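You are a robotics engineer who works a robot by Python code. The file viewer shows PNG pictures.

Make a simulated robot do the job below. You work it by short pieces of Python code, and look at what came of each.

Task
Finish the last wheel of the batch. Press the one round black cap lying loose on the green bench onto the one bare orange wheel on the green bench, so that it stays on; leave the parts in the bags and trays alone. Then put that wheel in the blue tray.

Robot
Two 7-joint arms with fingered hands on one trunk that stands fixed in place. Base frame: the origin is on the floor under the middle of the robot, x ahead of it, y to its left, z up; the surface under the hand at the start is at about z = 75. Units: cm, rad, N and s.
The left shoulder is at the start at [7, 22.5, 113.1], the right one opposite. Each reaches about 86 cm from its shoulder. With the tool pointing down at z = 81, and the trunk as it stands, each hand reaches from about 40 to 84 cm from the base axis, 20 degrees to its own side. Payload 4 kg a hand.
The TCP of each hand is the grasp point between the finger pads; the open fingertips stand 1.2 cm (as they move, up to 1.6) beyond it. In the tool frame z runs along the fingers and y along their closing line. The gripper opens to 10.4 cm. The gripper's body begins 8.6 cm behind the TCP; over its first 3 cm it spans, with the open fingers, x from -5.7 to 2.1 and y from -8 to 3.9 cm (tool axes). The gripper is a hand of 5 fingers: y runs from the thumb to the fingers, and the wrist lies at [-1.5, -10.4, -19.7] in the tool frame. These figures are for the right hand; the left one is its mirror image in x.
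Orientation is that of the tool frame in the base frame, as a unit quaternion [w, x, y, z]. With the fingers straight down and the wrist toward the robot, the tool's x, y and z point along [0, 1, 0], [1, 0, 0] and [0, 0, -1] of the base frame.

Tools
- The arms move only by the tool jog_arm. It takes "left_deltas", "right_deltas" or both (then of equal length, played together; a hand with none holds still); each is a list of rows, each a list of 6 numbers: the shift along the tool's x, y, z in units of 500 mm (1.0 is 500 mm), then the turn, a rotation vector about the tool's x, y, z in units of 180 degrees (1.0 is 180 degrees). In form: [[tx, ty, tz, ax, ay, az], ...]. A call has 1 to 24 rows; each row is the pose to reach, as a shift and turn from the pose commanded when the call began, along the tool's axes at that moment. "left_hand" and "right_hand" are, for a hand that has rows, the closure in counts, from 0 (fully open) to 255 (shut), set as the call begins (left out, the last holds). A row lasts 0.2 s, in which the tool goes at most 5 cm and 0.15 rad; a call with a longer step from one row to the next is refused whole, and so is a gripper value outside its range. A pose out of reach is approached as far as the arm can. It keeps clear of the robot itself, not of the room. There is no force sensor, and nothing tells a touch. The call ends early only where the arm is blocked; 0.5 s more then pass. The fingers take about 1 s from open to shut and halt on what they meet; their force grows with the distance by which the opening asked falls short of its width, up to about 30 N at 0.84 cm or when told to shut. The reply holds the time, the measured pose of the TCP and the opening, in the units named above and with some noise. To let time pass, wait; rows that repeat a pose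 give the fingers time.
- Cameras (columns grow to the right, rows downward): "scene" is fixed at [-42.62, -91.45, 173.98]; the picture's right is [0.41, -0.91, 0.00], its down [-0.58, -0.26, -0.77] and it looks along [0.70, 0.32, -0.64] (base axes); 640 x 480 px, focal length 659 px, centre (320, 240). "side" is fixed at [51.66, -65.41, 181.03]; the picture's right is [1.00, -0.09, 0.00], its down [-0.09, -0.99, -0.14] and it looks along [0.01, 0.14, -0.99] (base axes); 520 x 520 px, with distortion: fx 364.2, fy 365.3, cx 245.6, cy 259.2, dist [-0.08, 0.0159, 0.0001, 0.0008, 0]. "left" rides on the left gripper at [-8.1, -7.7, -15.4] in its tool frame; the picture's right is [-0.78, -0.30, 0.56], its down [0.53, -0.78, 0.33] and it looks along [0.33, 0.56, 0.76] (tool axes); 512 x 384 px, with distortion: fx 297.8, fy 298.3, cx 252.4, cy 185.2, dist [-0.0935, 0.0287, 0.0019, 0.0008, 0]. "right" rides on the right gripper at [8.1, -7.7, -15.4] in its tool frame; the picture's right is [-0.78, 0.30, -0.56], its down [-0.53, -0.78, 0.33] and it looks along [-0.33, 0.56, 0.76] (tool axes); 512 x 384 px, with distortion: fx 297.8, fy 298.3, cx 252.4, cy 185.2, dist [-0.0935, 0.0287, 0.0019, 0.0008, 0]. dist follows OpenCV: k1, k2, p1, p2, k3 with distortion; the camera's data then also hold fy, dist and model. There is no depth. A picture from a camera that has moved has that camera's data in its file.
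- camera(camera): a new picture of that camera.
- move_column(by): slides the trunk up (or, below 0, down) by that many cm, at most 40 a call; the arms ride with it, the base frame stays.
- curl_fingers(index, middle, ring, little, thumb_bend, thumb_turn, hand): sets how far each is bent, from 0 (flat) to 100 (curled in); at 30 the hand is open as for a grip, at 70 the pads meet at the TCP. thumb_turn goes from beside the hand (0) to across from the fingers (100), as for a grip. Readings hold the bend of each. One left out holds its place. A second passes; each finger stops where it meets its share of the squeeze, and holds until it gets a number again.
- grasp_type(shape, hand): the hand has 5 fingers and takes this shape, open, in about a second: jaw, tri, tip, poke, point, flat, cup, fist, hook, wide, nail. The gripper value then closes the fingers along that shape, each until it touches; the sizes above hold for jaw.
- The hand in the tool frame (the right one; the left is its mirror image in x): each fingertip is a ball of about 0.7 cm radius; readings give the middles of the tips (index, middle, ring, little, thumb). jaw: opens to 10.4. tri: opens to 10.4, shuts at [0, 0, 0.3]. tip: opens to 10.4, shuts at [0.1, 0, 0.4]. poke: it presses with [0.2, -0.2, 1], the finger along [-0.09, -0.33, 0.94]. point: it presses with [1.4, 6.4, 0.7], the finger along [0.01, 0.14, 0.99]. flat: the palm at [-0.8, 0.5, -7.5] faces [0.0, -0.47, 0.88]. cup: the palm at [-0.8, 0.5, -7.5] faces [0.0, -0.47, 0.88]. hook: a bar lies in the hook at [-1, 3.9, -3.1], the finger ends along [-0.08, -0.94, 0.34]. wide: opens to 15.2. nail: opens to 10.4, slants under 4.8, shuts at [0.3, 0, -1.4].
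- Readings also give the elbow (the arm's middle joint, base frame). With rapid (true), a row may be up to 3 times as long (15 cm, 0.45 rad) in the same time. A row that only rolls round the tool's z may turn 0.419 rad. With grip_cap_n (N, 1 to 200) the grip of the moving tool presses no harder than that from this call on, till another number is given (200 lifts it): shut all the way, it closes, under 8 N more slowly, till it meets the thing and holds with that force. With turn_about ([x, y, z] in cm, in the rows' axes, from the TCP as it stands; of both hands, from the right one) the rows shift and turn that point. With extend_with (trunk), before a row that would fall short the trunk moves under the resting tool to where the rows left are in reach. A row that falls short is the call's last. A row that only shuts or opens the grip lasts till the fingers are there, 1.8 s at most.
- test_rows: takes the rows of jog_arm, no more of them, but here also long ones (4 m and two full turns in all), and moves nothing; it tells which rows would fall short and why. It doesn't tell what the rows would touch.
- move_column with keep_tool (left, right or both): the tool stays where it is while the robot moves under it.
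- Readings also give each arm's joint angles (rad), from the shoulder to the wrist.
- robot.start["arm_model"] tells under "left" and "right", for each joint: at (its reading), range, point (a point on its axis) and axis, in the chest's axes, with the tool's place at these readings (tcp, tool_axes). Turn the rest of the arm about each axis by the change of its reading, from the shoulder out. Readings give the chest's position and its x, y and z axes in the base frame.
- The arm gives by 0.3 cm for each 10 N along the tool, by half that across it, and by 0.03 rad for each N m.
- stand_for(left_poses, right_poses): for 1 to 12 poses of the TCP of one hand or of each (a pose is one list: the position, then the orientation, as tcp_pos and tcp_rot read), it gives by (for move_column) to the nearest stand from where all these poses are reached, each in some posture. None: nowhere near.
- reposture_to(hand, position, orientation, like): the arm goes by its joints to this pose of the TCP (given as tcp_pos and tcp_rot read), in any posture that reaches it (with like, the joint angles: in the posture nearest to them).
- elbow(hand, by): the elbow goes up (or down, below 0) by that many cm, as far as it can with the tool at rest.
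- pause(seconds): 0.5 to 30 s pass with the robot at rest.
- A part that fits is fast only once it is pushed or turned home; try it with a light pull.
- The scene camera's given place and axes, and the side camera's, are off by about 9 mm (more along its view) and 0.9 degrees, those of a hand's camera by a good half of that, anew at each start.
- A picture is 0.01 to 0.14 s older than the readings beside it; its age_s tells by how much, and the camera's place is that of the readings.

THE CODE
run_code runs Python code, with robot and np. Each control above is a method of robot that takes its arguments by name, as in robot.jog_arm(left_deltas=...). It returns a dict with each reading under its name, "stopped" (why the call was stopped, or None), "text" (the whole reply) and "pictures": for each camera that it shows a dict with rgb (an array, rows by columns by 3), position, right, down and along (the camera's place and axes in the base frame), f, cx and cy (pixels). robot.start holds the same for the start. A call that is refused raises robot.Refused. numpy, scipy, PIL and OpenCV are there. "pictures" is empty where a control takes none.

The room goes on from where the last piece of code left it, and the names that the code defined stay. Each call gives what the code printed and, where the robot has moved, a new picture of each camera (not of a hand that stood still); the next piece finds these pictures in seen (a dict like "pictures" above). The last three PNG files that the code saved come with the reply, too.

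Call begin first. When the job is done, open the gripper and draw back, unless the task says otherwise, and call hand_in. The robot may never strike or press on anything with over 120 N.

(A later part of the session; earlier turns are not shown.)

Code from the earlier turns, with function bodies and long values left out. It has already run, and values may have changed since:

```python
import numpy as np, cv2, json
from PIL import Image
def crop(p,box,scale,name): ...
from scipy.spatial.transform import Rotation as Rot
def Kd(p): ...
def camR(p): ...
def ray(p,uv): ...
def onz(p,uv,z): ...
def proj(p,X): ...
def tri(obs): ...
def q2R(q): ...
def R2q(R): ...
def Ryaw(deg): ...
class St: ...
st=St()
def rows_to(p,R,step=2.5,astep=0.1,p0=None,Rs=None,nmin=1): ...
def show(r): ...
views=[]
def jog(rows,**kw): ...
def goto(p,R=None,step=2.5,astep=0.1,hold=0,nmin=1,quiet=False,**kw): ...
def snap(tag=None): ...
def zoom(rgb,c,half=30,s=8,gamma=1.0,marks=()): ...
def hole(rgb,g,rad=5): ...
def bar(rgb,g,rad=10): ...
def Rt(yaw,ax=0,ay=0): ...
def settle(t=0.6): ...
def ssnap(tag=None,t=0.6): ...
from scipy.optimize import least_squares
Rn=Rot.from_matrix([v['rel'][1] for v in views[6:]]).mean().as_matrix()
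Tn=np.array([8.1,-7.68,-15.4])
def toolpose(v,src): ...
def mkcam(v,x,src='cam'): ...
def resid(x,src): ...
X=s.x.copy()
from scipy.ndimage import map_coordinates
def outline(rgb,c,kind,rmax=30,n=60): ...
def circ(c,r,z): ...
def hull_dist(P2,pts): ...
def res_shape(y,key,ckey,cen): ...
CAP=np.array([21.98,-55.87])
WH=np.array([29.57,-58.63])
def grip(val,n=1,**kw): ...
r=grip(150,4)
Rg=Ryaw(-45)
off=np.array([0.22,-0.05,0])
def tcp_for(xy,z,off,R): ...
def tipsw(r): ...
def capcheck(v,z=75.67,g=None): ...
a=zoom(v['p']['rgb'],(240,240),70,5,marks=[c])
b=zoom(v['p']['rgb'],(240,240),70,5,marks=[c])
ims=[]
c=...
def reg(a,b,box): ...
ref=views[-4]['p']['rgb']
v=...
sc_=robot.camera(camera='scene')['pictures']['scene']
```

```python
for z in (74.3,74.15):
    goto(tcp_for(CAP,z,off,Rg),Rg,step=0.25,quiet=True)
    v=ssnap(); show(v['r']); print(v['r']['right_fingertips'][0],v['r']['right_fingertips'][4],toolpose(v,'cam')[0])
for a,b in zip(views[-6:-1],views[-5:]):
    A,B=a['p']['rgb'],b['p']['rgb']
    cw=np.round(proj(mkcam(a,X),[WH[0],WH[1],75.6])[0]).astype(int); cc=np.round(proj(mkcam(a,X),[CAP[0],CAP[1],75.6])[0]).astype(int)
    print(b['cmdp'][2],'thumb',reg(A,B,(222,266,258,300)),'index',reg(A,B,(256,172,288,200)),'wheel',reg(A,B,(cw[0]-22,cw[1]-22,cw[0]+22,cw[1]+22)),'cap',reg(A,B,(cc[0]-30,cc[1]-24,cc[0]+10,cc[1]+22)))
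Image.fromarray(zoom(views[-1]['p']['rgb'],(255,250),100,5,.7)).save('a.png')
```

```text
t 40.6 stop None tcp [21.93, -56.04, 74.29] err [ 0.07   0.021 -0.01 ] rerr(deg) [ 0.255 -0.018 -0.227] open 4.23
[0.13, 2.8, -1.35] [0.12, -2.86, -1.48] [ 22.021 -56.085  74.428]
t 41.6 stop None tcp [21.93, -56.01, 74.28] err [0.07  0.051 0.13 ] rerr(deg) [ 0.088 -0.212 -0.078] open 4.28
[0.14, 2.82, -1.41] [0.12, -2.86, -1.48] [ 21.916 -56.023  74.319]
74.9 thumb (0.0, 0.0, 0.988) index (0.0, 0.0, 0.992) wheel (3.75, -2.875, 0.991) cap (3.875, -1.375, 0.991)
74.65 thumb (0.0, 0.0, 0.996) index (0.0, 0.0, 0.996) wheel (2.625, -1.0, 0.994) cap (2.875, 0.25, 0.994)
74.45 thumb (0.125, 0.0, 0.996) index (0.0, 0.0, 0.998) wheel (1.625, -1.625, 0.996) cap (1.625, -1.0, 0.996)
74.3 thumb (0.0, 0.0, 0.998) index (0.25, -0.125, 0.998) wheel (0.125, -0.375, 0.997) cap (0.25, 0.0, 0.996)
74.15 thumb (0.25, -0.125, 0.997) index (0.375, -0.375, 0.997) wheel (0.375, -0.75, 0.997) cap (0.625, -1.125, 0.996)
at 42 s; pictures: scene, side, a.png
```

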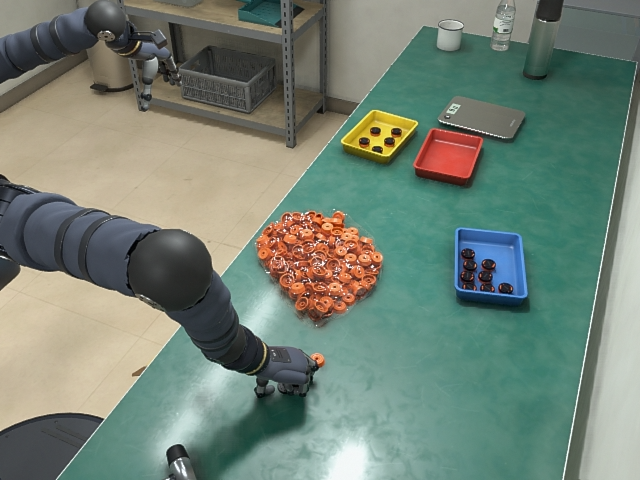

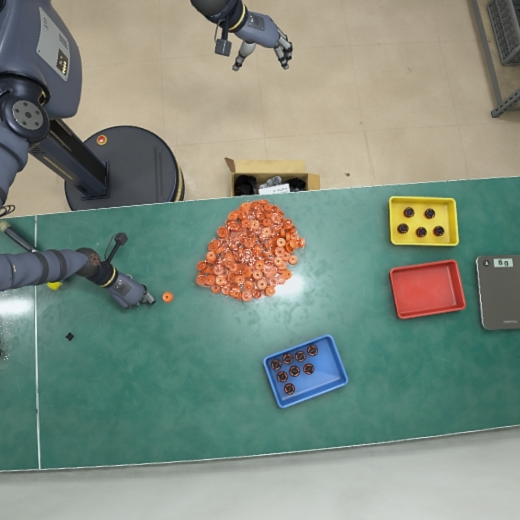

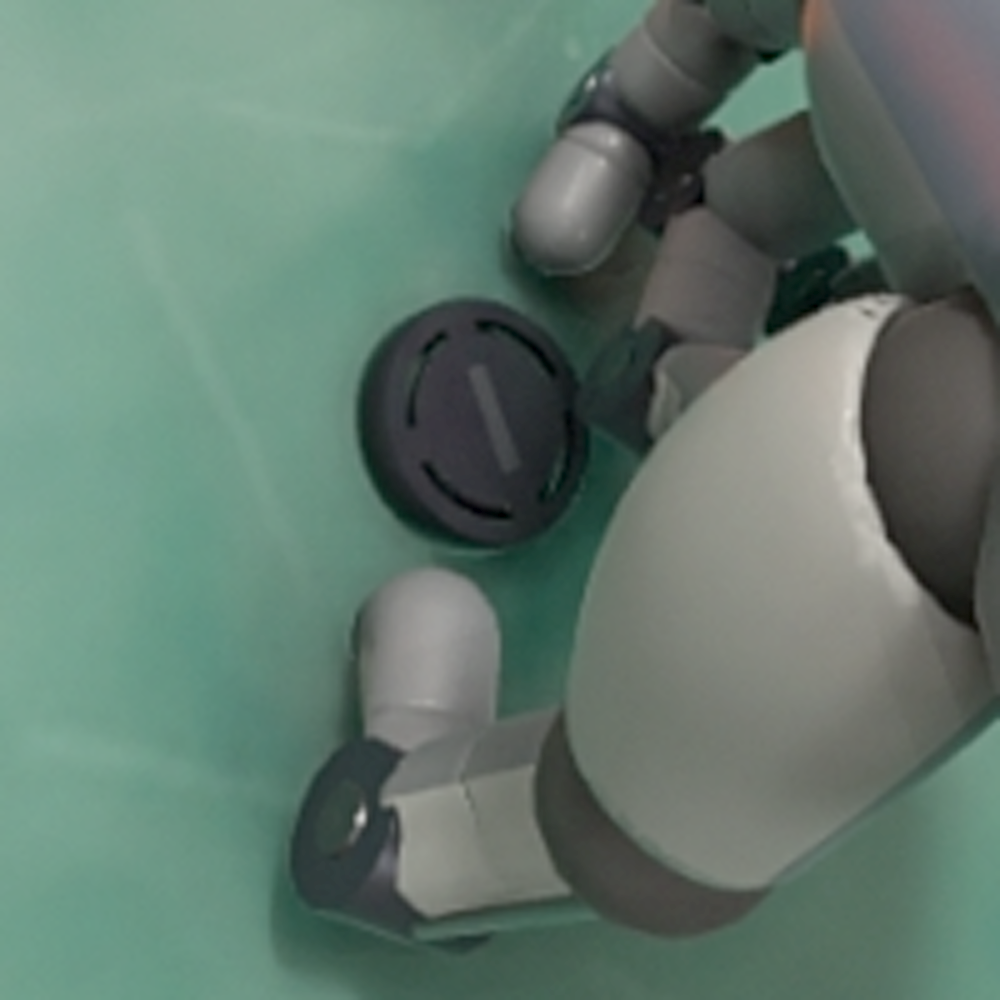

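```python
goto(tcp_for(CAP,74.27,off,Rg),Rg,step=0.25,quiet=True)
r=grip(255,1,grip_cap_n=5); show(r); print(r['right_fingertips'][0],r['right_fingertips'][4])
v=ssnap(); show(v['r']); print(v['r']['right_fingertips'][0],v['r']['right_fingertips'][4])
Image.fromarray(zoom(v['p']['rgb'],(255,250),100,5,.7)).save('a.png')
```

```text
t 43.0 stop None tcp [21.95, -56.03, 74.25] err [ 0.09   0.031 -0.02 ] rerr(deg) [ 0.256 -0.018 -0.078] open 2.87
[0.31, 1.53, -1.4] [0.07, -2.83, -1.54]
t 43.6 stop None tcp [21.89, -55.92, 74.35] err [0.03  0.141 0.08 ] rerr(deg) [ 0.256 -0.018 -0.078] open 2.47
[0.31, 1.51, -1.35] [0.14, -2.56, -1.37]
at 44 s; pictures: scene, right, side, a.png
```

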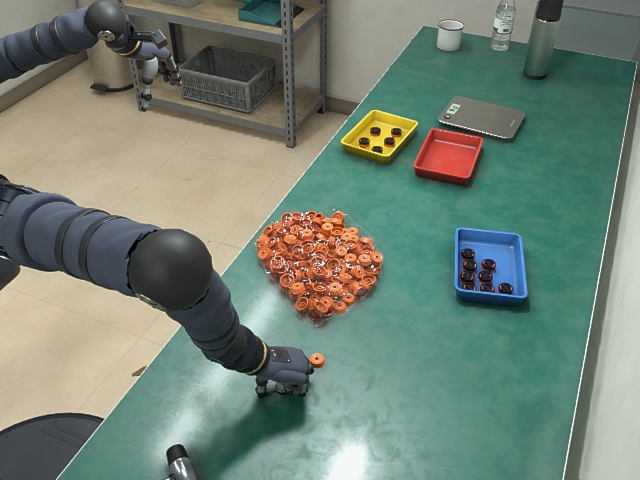

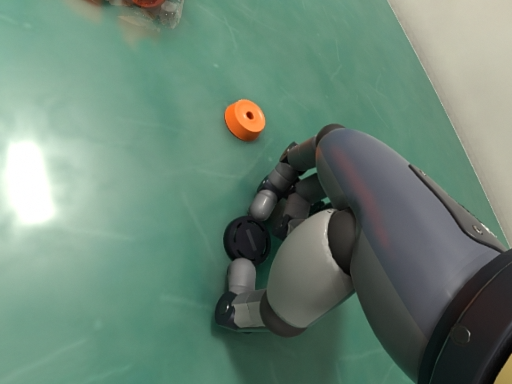

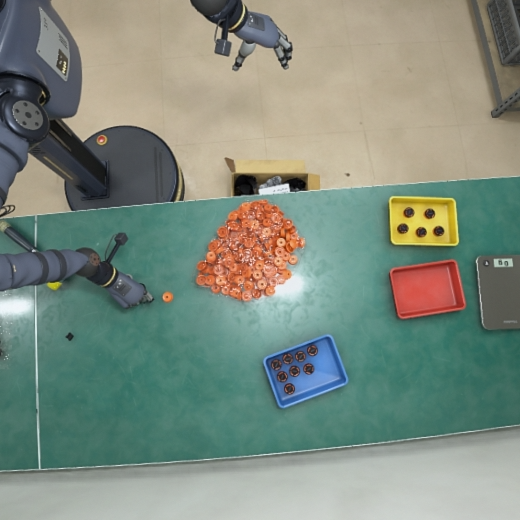

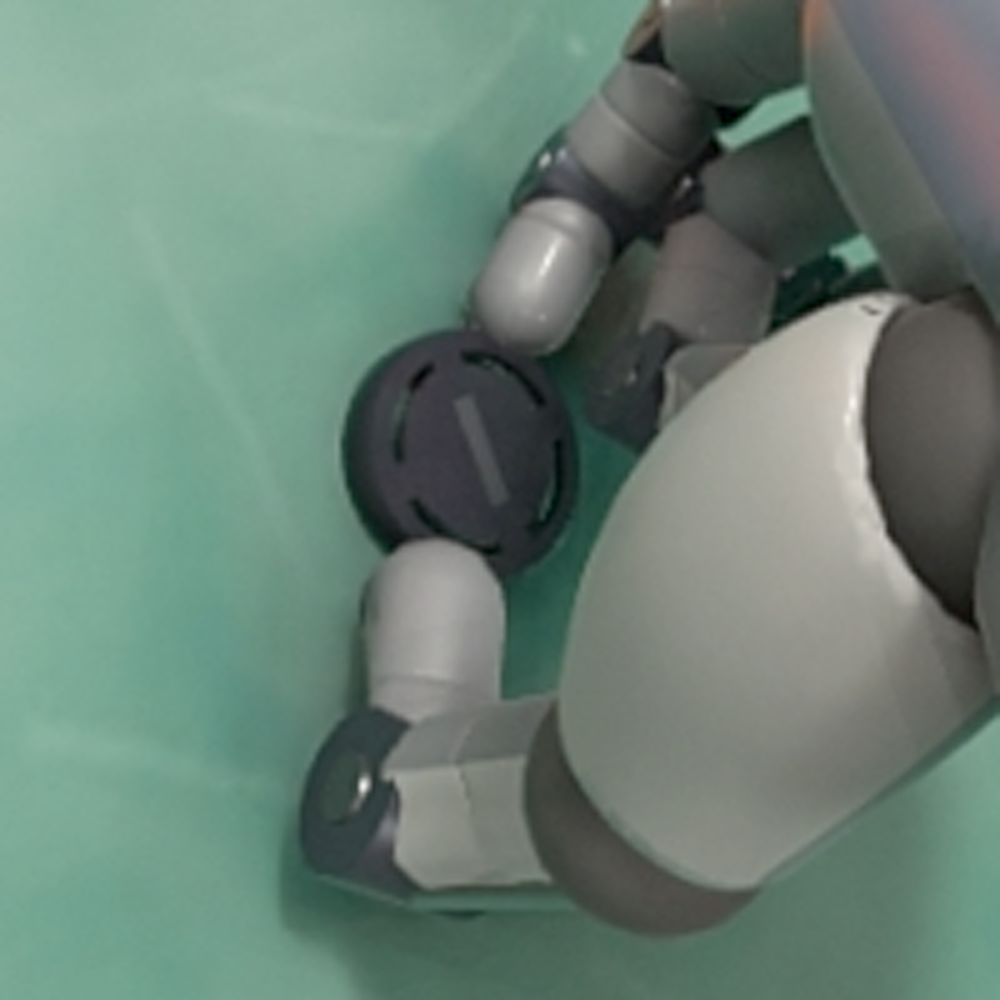

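```python
pre=views[-1]
r=goto(st.p+[0,0,2.4],step=0.8)
v=ssnap(); show(v['r']); print(v['r']['right_fingertips'][0],v['r']['right_fingertips'][4])
Image.fromarray(np.hstack([zoom(pre['p']['rgb'],(250,240),60,7,.7),zoom(v['p']['rgb'],(250,240),60,7,.7)])).save('a.png')
```

```text
t 44.6 stop None tcp [21.77, -56.04, 76.69] err [-0.09   0.021  0.02 ] rerr(deg) [ 0.255 -0.018 -0.227] open 2.45
t 45.2 stop None tcp [21.76, -56.03, 76.66] err [-0.1    0.031 -0.01 ] rerr(deg) [ 0.255 -0.018 -0.227] open 2.45
[0.29, 1.55, -1.31] [0.17, -2.48, -1.43]
at 45 s; pictures: scene, right, side, a.png
```

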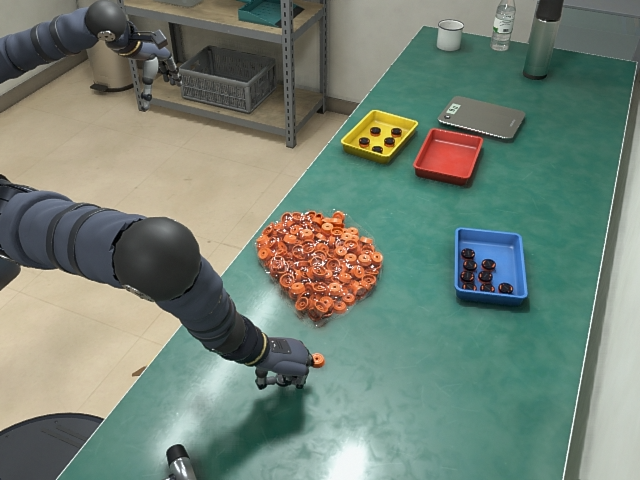

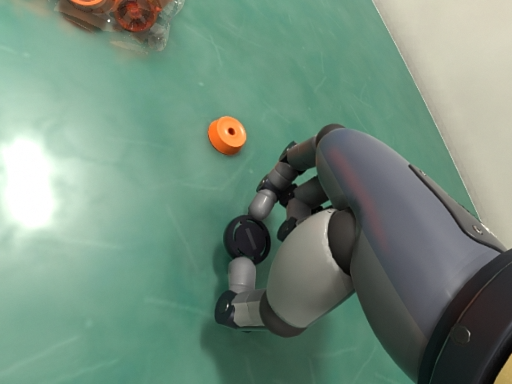

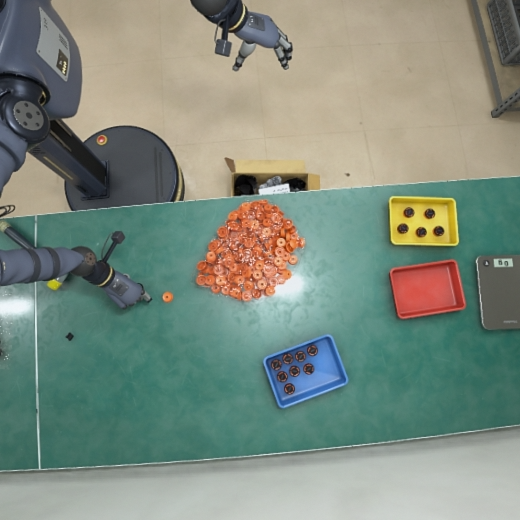

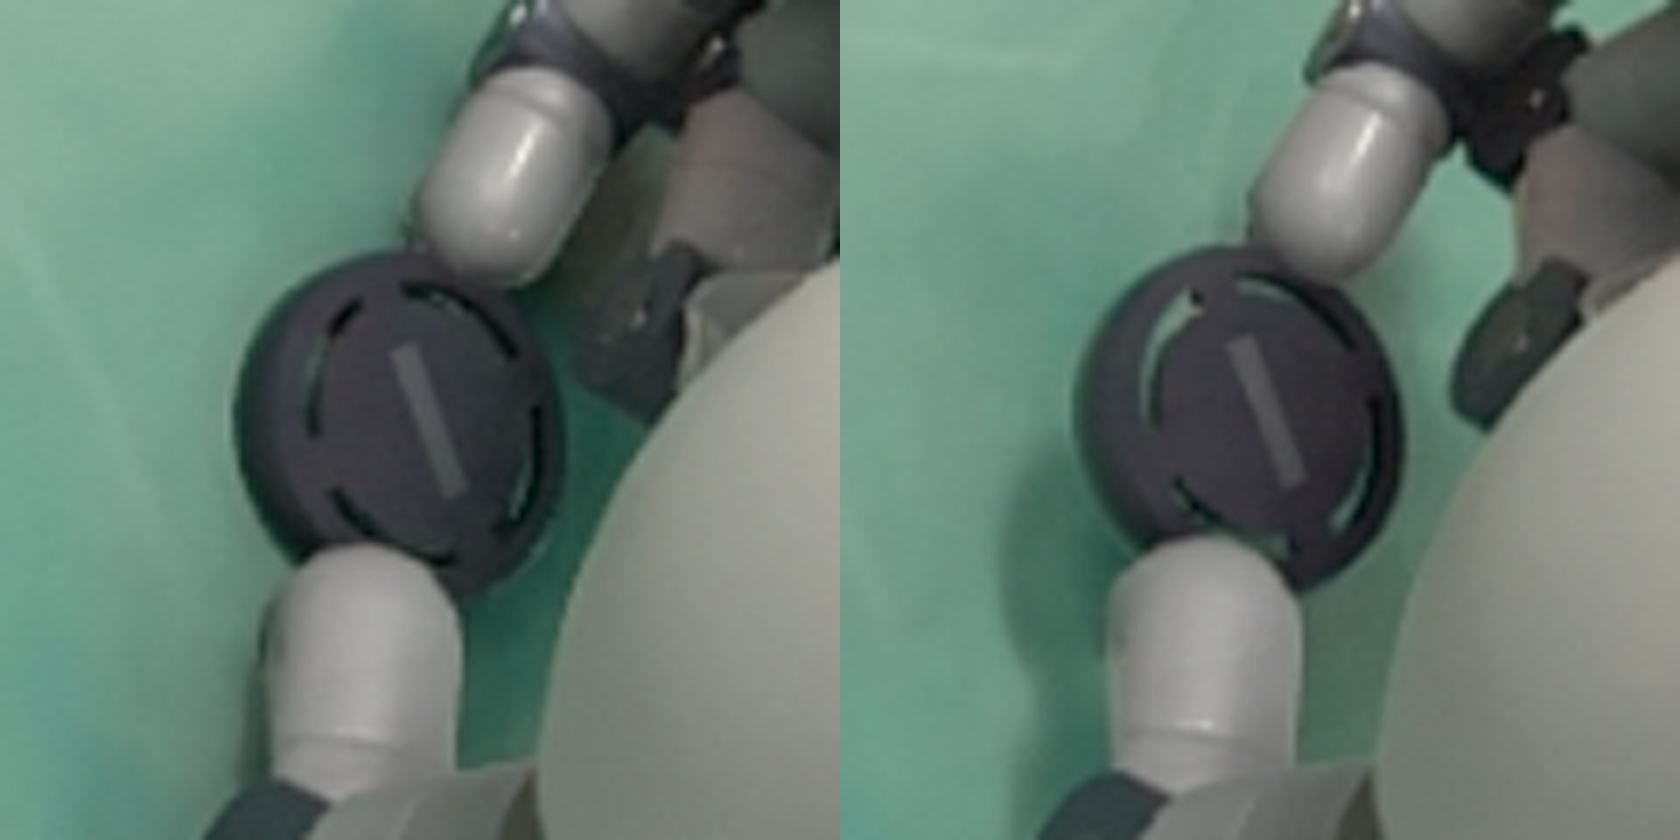

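```python
def toolcam(v):
    p=dict(v['p']); Rc=Rn@Rot.from_rotvec(X[3:6]).as_matrix()
    p['position']=Tn+X[:3]; p['right'],p['down'],p['along']=Rc.T; return p
def bar2(rgb,g,L=13):
    # template fit of the bar: remove smooth background first
    x0,y0=int(round(g[0])),int(round(g[1])); h=22
    w=rgb[y0-h:y0+h+1,x0-h:x0+h+1].astype(np.float32).mean(2)
    w=cv2.GaussianBlur(w,(0,0),.6)
    bgd=cv2.morphologyEx(w,cv2.MORPH_OPEN,cv2.getStructuringElement(cv2.MORPH_ELLIPSE,(7,7)))
    d=w-bgd
    yy,xx=np.mgrid[-h:h+1,-h:h+1]
    core=d[(xx**2+yy**2)<=36].max()
    m=(d>0.45*core).astype(np.uint8); n,lab=cv2.connectedComponents(m)
    iy,ix=np.unravel_index(np.argmax(d*((xx**2+yy**2)<=16)),d.shape)
    mm=cv2.dilate((lab==lab[iy,ix]).astype(np.uint8),np.ones((3,3)))>0
    W=np.clip((d-0.25*core)/(0.4*core),0,1)*mm
    return (x0+float((W*xx).sum()/W.sum()),y0+float((W*yy).sum()/W.sum()))
tc=toolcam(v)
c=bar2(v['p']['rgb'],(250.5,238.5)); print(c)
for z in (-1.1,-1.2,-1.3,-1.4): print(z,onz(tc,c,z))
# same measure in the earlier, free-standing views as a check on the height
for u in views[-9:-1]:
    pm=mkcam(u,X); g=proj(pm,[CAP[0],CAP[1],75.65])[0]
    if u is pre: g=(250.5,239.5)
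    cc=bar2(u['p']['rgb'],g); ww=hole(u['p']['rgb'],proj(pm,[WH[0],WH[1],76.0])[0],4)
    # solve hand translation from the two points
    f=lambda t: np.r_[proj(pm,X[9:12]-t)[0]-cc,proj(pm,X[6:9]-t)[0]-ww]
    s=least_squares(f,np.zeros(3)); print(u['cmdp'][2],np.array(cc),np.array(ww),'dt',s.x,'res',s.fun, 'z',toolpose(u,'cam')[0][2])
# overlay model of held cap
ct=onz(tc,c,-1.25)
mk=list(proj(tc,circ(ct,1.52,ct[2]+.1)))+[tuple(q)+((255,255,0),) for q in proj(tc,circ(ct,1.52,ct[2]+.6))]
Image.fromarray(zoom(v['p']['rgb'],(250,240),40,10,.7,marks=mk+[c])).save('a.png')
```

```text
(250.25499726483605, 237.5661094217889)
-1.1 [ 0.109 -0.273 -1.1  ]
-1.2 [ 0.161 -0.323 -1.2  ]
-1.3 [ 0.212 -0.373 -1.3  ]
-1.4 [ 0.263 -0.423 -1.4  ]
77.0 [231.308 241.31 ] [230.105 133.142] dt [ 0.023  0.068 -0.08 ] res [-0.159  0.002  0.18  -0.001] z 77.03969730973994
75.4 [242.787 235.694] [240.038 122.191] dt [-0.025  0.021 -0.017] res [-0.119  0.003  0.136 -0.003] z 75.44073320389596
74.9 [247.122 234.582] [243.898 119.257] dt [-0.055  0.077 -0.02 ] res [-0.124  0.003  0.143 -0.004] z 74.96775298950193
74.65 [250.093 234.39 ] [246.871 118.571] dt [-0.086  0.134  0.117] res [ 0.139 -0.004 -0.16   0.005] z 74.64228476047326
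74.45 [252.017 233.616] [248.181 116.586] dt [-0.131  0.024  0.016] res [-0.171  0.005  0.197 -0.006] z 74.45837598709716
74.3 [252.384 233.567] [248.644 116.544] dt [-0.098  0.114  0.025] res [ 0.065 -0.002 -0.075  0.002] z 74.4281302952755
74.15 [252.957 232.527] [248.886 115.751] dt [-0.039  0.08   0.089] res [ 0.04  -0.001 -0.046  0.002] z 74.31867796541835
74.27 [250.45  238.708] [249.268 114.811] dt [ 0.289 -0.661 -0.596] res [ 1.304 -0.043 -1.514  0.048] z 74.33608985142943
at 45 s; pictures: a.png
```

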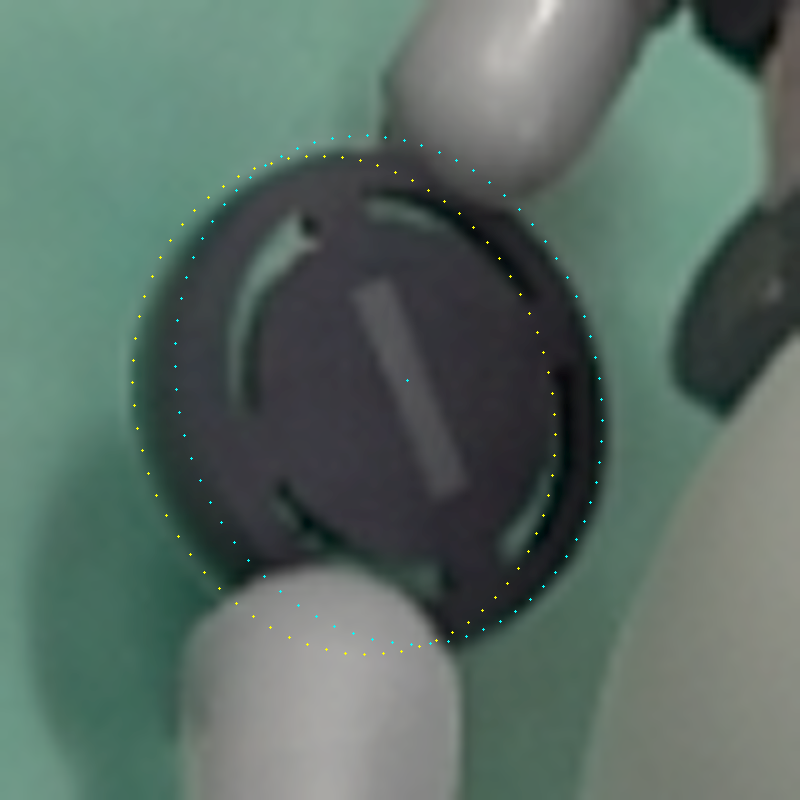

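```python
capoff=np.array([0.22,-0.41,0])
goto(st.p+[0,0,1.4],step=0.8,quiet=True)
goto(tcp_for(WH,78.2,capoff,Rg),Rg,step=1.2)
v=ssnap(); show(v['r']); print(v['r']['right_fingertips'][0],v['r']['right_fingertips'][4])
pm=mkcam(v,X); g=proj(pm,X[6:9])[0]; w=hole(v['p']['rgb'],g,5); c=bar2(v['p']['rgb'],(250.5,238.3))
print(g,w,c,'wheel in tool',onz(tc,w,st.p[2]-76.0),'world',onz(pm,w,76.0))
Image.fromarray(zoom(v['p']['rgb'],(238,240),50,9,.8,marks=[w,c])).save('a.png')
```

```text
t 48.0 stop None tcp [29.8, -59.0, 78.12] err [ 0.096  0.075 -0.08 ] rerr(deg) [ 0.361  0.026 -0.227] open 2.43
t 48.6 stop None tcp [29.77, -58.99, 78.15] err [ 0.066  0.085 -0.05 ] rerr(deg) [ 0.255 -0.018 -0.227] open 2.43
[0.29, 1.55, -1.31] [-0.03, -2.46, -1.39]
[223.062 249.112] (225.95484985958086, 247.59040829552816) (250.6400098198885, 238.25943362165546) wheel in tool [-0.072 -0.244  2.2  ] world [ 29.604 -58.881  76.   ]
at 49 s; pictures: scene, right, side, a.png
```

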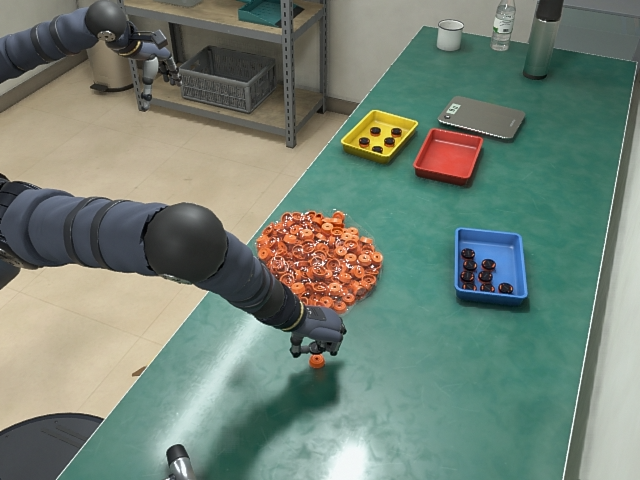

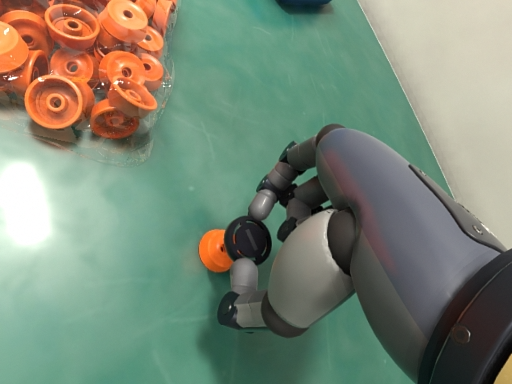

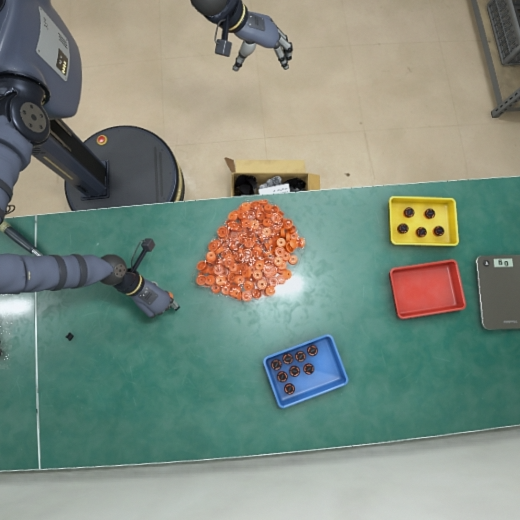

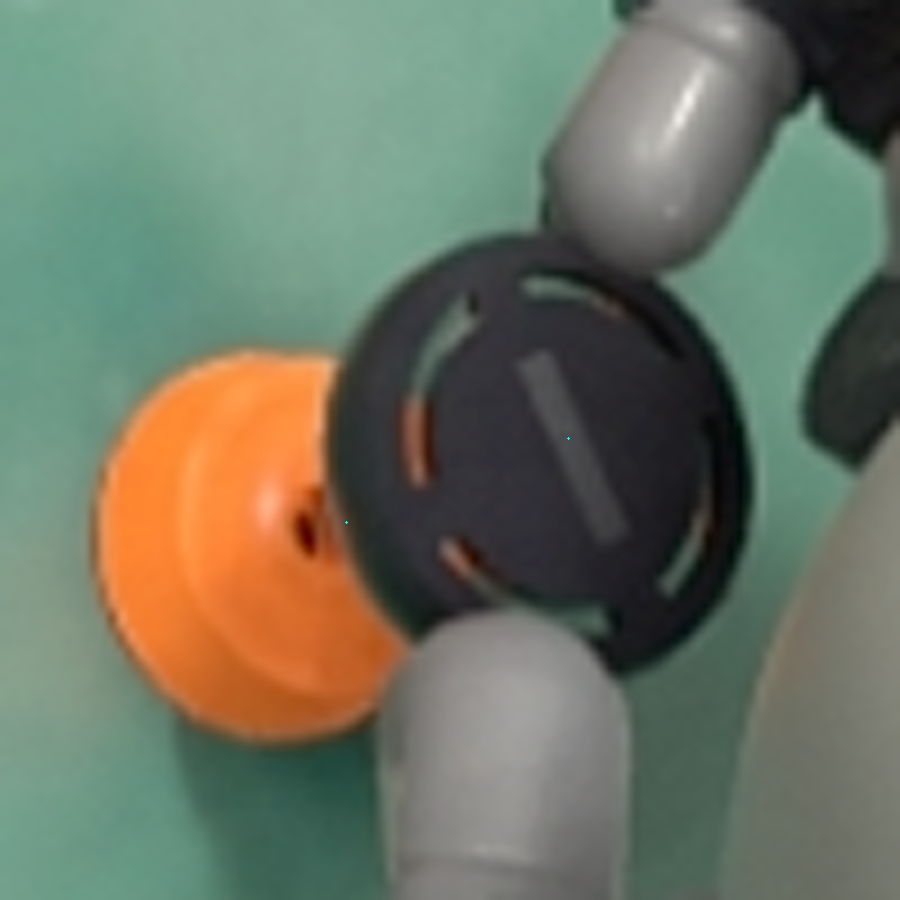

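```python
def edge_pts(rgb,c,kind,r0,r1,n=90):
    f=rgb.astype(float); pts=[]; rs=np.arange(r0,r1,0.1)
    for a in np.linspace(0,2*np.pi,n,endpoint=False):
        xs=c[0]+rs*np.cos(a); ys=c[1]+rs*np.sin(a)
        Rr,Gg,Bb=[map_coordinates(f[...,k],[ys,xs],order=1) for k in range(3)]
        if kind=='w':
            val=Rr-Gg; ii=np.where(val>=10)[0]
            if len(ii)==0: continue
            i=ii[-1]
            if i+35>=len(rs) or i<20 or val[i-20]<50: continue
            if not (Gg[i+30]-Rr[i+30]>15 and Gg[i+30]>70): continue
        else:
            ii=np.where((Gg<62)&(Gg-Rr<22))[0]
            if len(ii)==0: continue
            i0=ii[-1]
            if i0+45>=len(rs) or i0<25: continue
            bg=Gg[i0+40]
            if not (bg>95 and bg-Rr[i0+40]>15): continue
            fg=Gg[i0-22]; jj=np.where(Gg[:i0+40]<(bg+fg)/2)[0]; i=jj[-1]
        pts.append((xs[i],ys[i]))
    return np.array(pts)
def wheel_model(xy,ztool_tcp):  # tool frame, tool z down
    return np.r_[circ(xy,1.363,ztool_tcp-75.959),circ(xy,1.568,ztool_tcp-75.083)]
def cap_model(xy,ztop):
    return np.r_[circ(xy,1.545,ztop+.154),circ(xy,1.551,ztop+.602)]
def fit_pair(v,ztcp,ztop=-1.28,g=(0.22,-0.41),name='a.png',draw=True):
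    rgb=v['p']['rgb']
    cw=proj(tc,[g[0],g[1],ztcp-75.3])[0]; pw=edge_pts(rgb,cw,'w',10,36)
    cc=proj(tc,[g[0],g[1],ztop+.35])[0]; pc=edge_pts(rgb,cc,'c',14,34)
    a=least_squares(lambda y:hull_dist(proj(tc,wheel_model(y,ztcp)),pw),g,diff_step=None,x_scale=1,loss='soft_l1',f_scale=.3,jac=lambda y:np.stack([(hull_dist(proj(tc,wheel_model(y+e,ztcp)),pw)-hull_dist(proj(tc,wheel_model(y-e,ztcp)),pw))/.02 for e in np.eye(2)*.01],1))
    b=least_squares(lambda y:hull_dist(proj(tc,cap_model(y,ztop)),pc),g,loss='soft_l1',f_scale=.3,jac=lambda y:np.stack([(hull_dist(proj(tc,cap_model(y+e,ztop)),pc)-hull_dist(proj(tc,cap_model(y-e,ztop)),pc))/.02 for e in np.eye(2)*.01],1))
    print('wheel(tool)',a.x,len(pw),np.median(np.abs(a.fun)),'cap(tool)',b.x,len(pc),np.median(np.abs(b.fun)),'diff',a.x-b.x)
    mk=[tuple(q)+((0,0,255),) for q in proj(tc,wheel_model(a.x,ztcp))]+[tuple(q)+((255,255,0),) for q in proj(tc,cap_model(b.x,ztop))]+[tuple(q)+((255,255,255),) for q in np.r_[pw,pc]]+[tuple(proj(tc,[b.x[0],b.x[1],ztop])[0])]
    if draw: Image.fromarray(zoom(rgb,(242,240),45,11,.8,marks=mk)).save(name)
    return a.x,b.x
fit_pair(v,78.2)
goto(tcp_for(WH,76.3,capoff,Rg),Rg,step=0.6,quiet=True)
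v=ssnap(); show(v['r']); print(toolpose(v,'cam')[0])
fit_pair(v,76.3,name='b.png')
```

```text
wheel(tool) [ 0.047 -0.331] 50 0.08770580644180535 cap(tool) [ 0.045 -0.43 ] 31 0.09027899599574786 diff [0.002 0.099]
t 50.4 stop None tcp [29.74, -59.01, 76.3] err [0.036 0.065 0.   ] rerr(deg) [ 0.255 -0.018 -0.227] open 2.43
[ 29.913 -58.974  76.308]
wheel(tool) [ 0.092 -0.326] 34 0.09167502251441782 cap(tool) [ 0.099 -0.433] 12 0.056152006280842715 diff [-0.007  0.107]
at 50 s; pictures: scene, right, side, a.png, b.png
```

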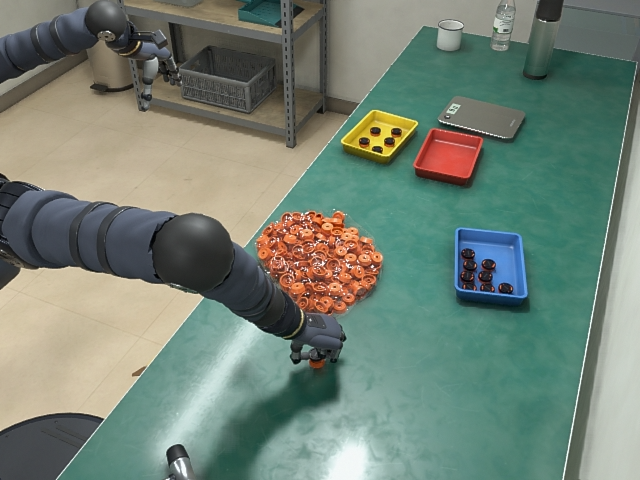

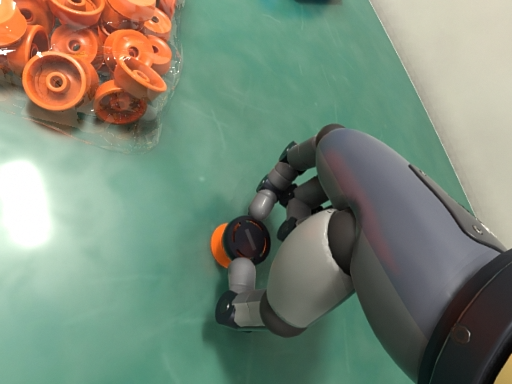

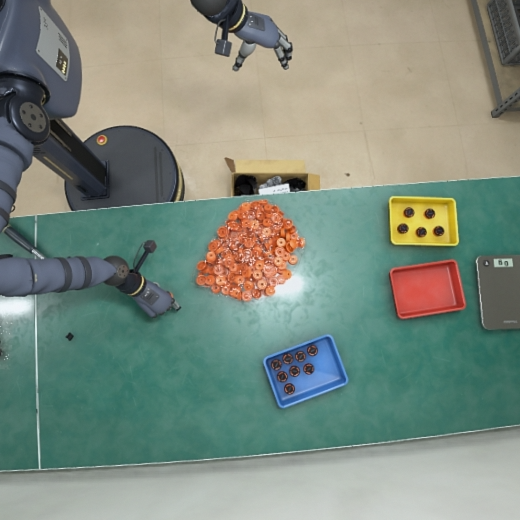

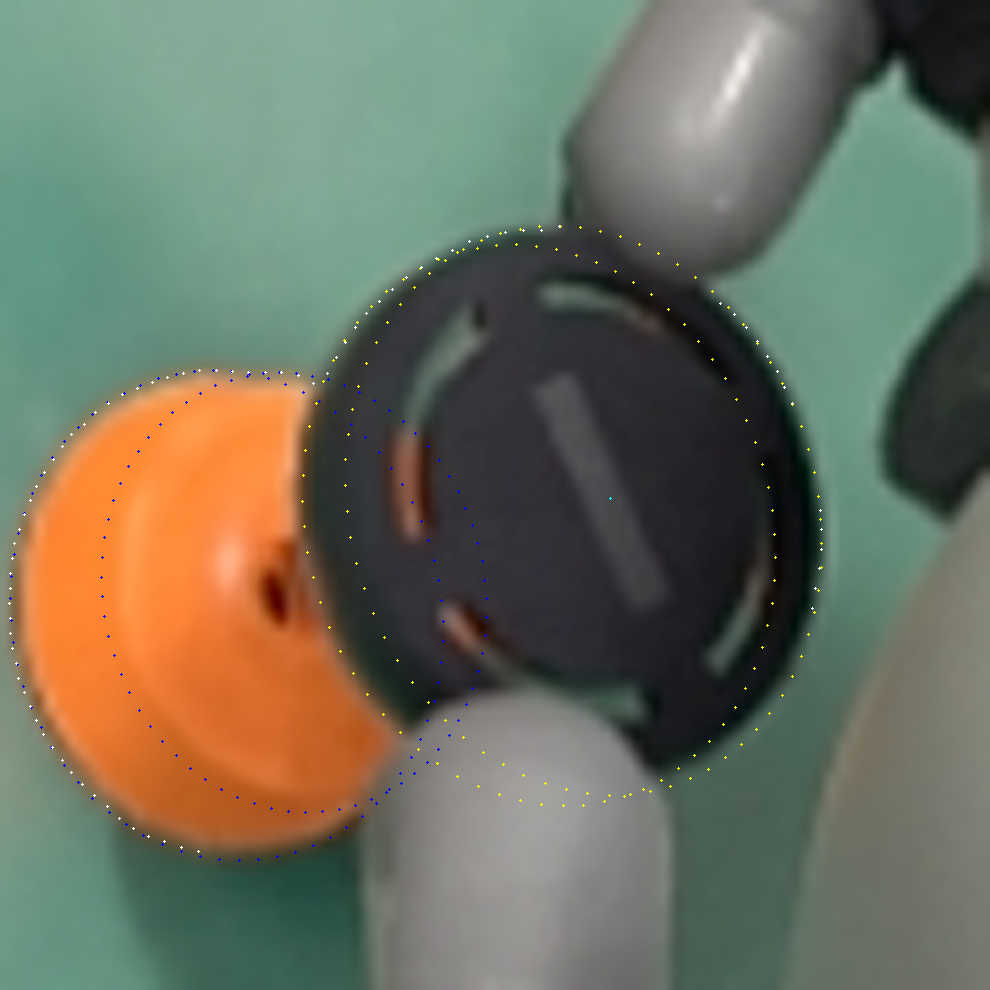

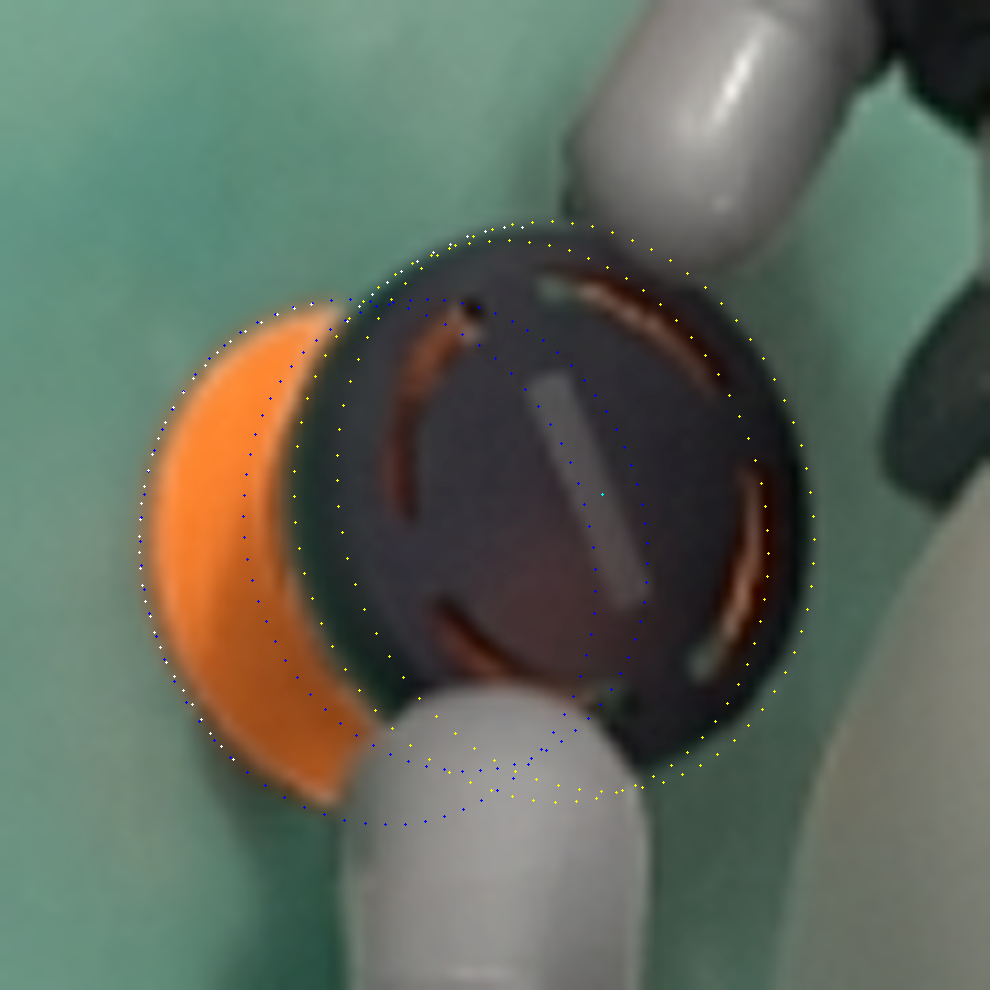

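```python
goto(st.p+Rg@np.array([-0.02,0.12,0.6]),step=0.3,quiet=True)
v=ssnap(); show(v['r']); print(toolpose(v,'cam')[0],v['r']['right_fingertips'][0],v['r']['right_fingertips'][4])
fit_pair(v,st.p[2],name='a.png')
sc_=robot.camera(camera='scene')['pictures']['scene']
Image.fromarray(zoom(sc_['rgb'],(316,355),30,14,.8)).save('b.png')
```

```text
t 51.8 stop None tcp [29.8, -59.16, 75.71] err [0.025 0.014 0.01 ] rerr(deg) [ 0.255 -0.018 -0.227] open 2.43
[ 29.814 -59.097  75.771] [0.29, 1.55, -1.31] [0.11, -2.46, -1.45]
wheel(tool) [ 0.127 -0.458] 32 0.1557158235426262 cap(tool) [ 0.104 -0.435] 12 0.09506113546645914 diff [ 0.023 -0.023]
at 52 s; pictures: scene, right, side, a.png, b.png
```

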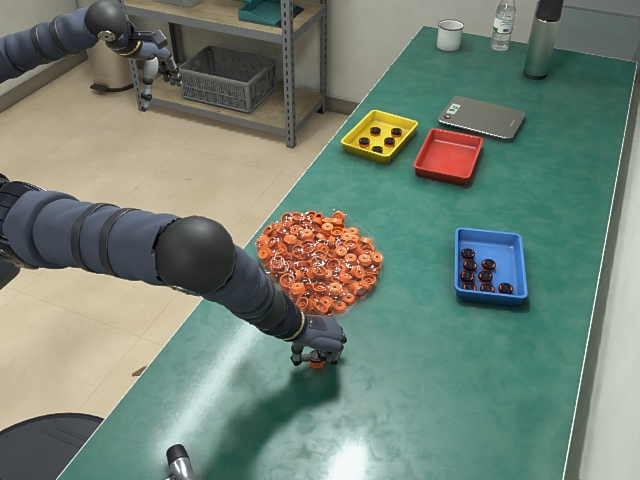

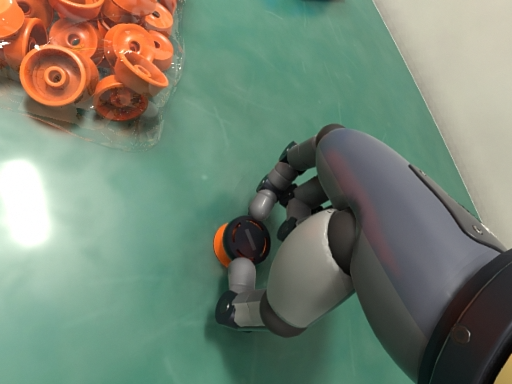

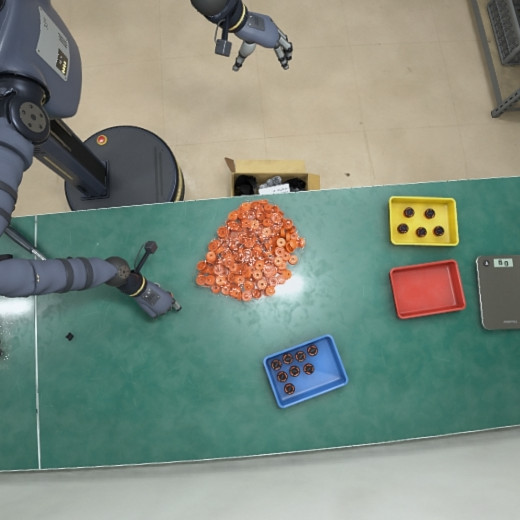

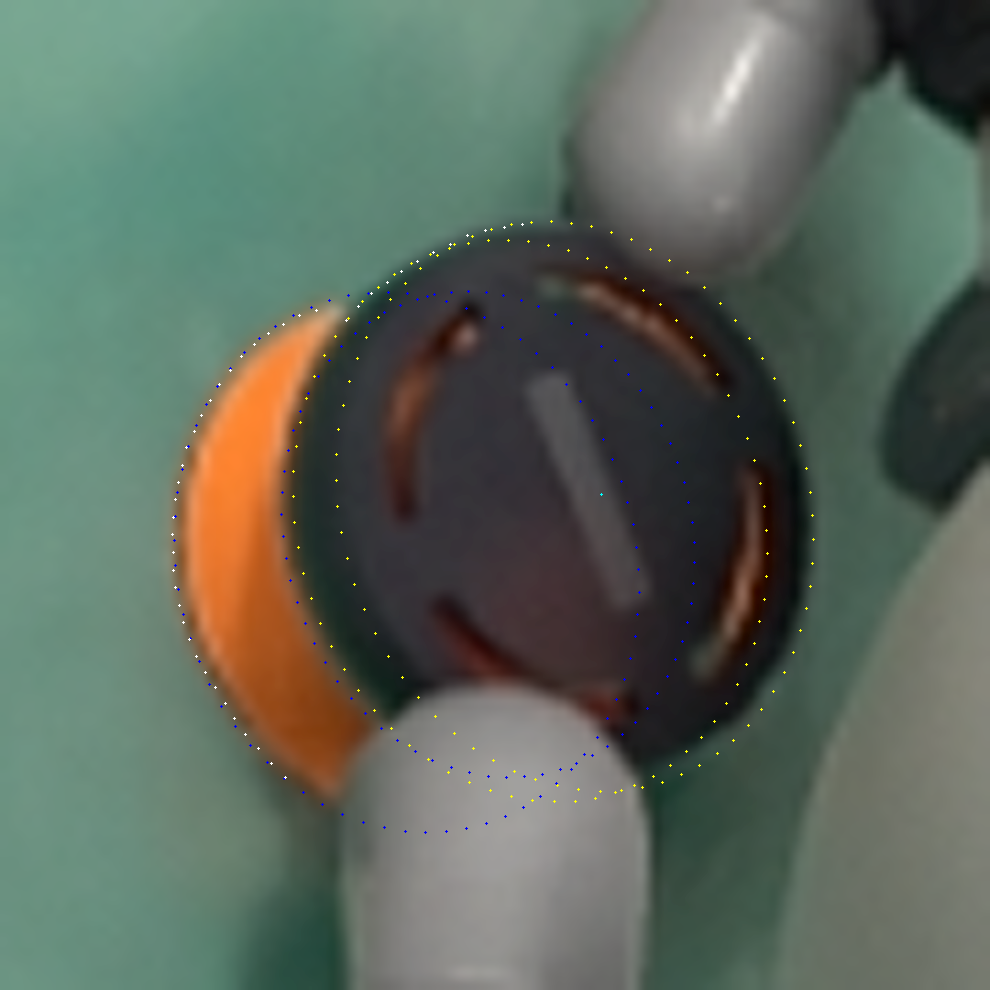

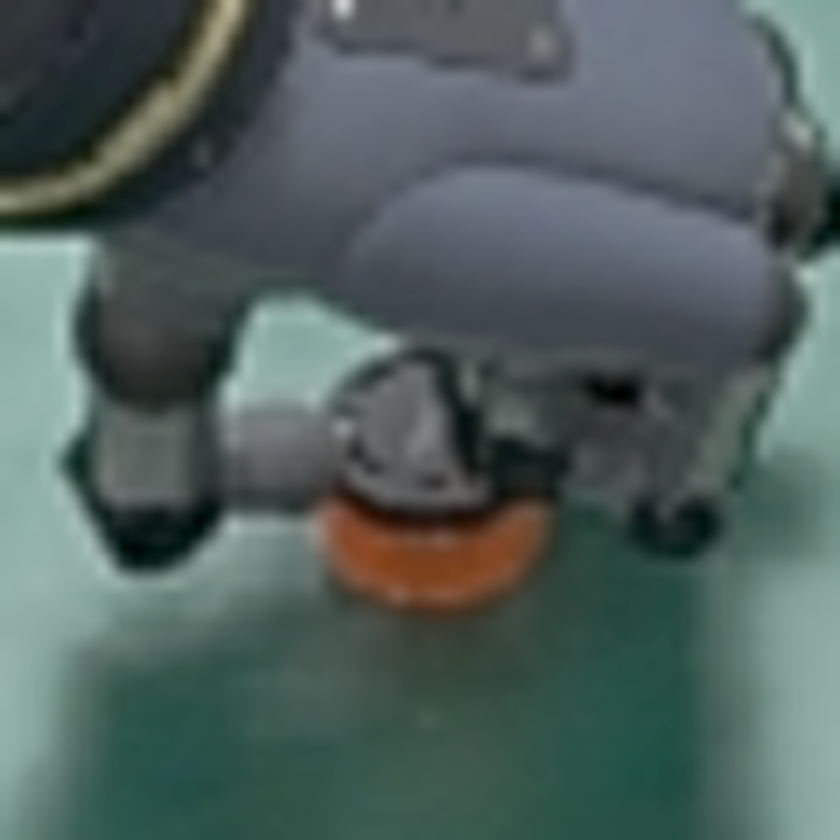

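```python
ims=[]; ref=views[-1]['p']['rgb']; prev=ref
for z in (75.4,75.2,75.0):
    goto([st.p[0],st.p[1],z],step=0.15,quiet=True)
    v=ssnap(); show(v['r']); B=v['p']['rgb']
    print(' tips',v['r']['right_fingertips'][0],v['r']['right_fingertips'][4],'camz',toolpose(v,'cam')[0])
    print(' cap',reg(ref,B,(240,225,262,252)),'thumb',reg(ref,B,(226,262,258,292)),'index',reg(ref,B,(250,190,278,212)),'bag',reg(prev,B,(90,60,160,120))); prev=B
    fit_pair(v,z,draw=False)
    ims.append(zoom(B,(243,240),40,7,.8))
Image.fromarray(np.hstack(ims)).save('a.png')
```

```text
t 53.1 stop None tcp [29.89, -59.26, 75.51] err [ 0.115 -0.086  0.11 ] rerr(deg) [ 0.255 -0.018 -0.227] open 2.43
 tips [0.29, 1.55, -1.31] [0.11, -2.46, -1.45] camz [ 29.951 -59.202  75.41 ]
 cap (0.0, 0.0, 0.986) thumb (0.0, 0.0, 0.995) index (0.0, 0.0, 0.994) bag (0.5, -3.25, 0.983)
wheel(tool) [ 0.135 -0.502] 29 0.13723035837446143 cap(tool) [ 0.111 -0.442] 13 0.04042408686204687 diff [ 0.024 -0.06 ]
t 54.5 stop None tcp [29.87, -59.07, 75.16] err [ 0.095  0.104 -0.04 ] rerr(deg) [ 0.255 -0.018 -0.227] open 2.43
 tips [0.29, 1.55, -1.31] [0.11, -2.46, -1.45] camz [ 29.89  -59.26   75.125]
 cap (0.0, 0.0, 0.984) thumb (0.0, 0.0, 0.988) index (0.125, 0.0, 0.982) bag (2.0, -3.25, 0.986)
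wheel(tool) [ 0.084 -0.401] 25 0.11764020739772862 cap(tool) [ 0.163 -0.521] 15 0.3661201189935017 diff [-0.079  0.121]
t 55.7 stop None tcp [29.91, -59.15, 75.05] err [0.135 0.024 0.05 ] rerr(deg) [ 0.255 -0.018 -0.227] open 2.49
 tips [0.29, 1.55, -1.31] [0.04, -2.56, -1.54] camz [ 29.875 -59.147  75.067]
 cap (1.0, 0.0, 0.939) thumb (1.0, 0.5, 0.986) index (0.125, -0.125, 0.977) bag (0.125, -0.625, 0.994)
wheel(tool) [ 0.135 -0.473] 26 0.1785026481404369 cap(tool) [ 0.324 -0.744] 13 0.6061051763111291 diff [-0.189  0.271]
at 56 s; pictures: scene, right, side, a.png
```

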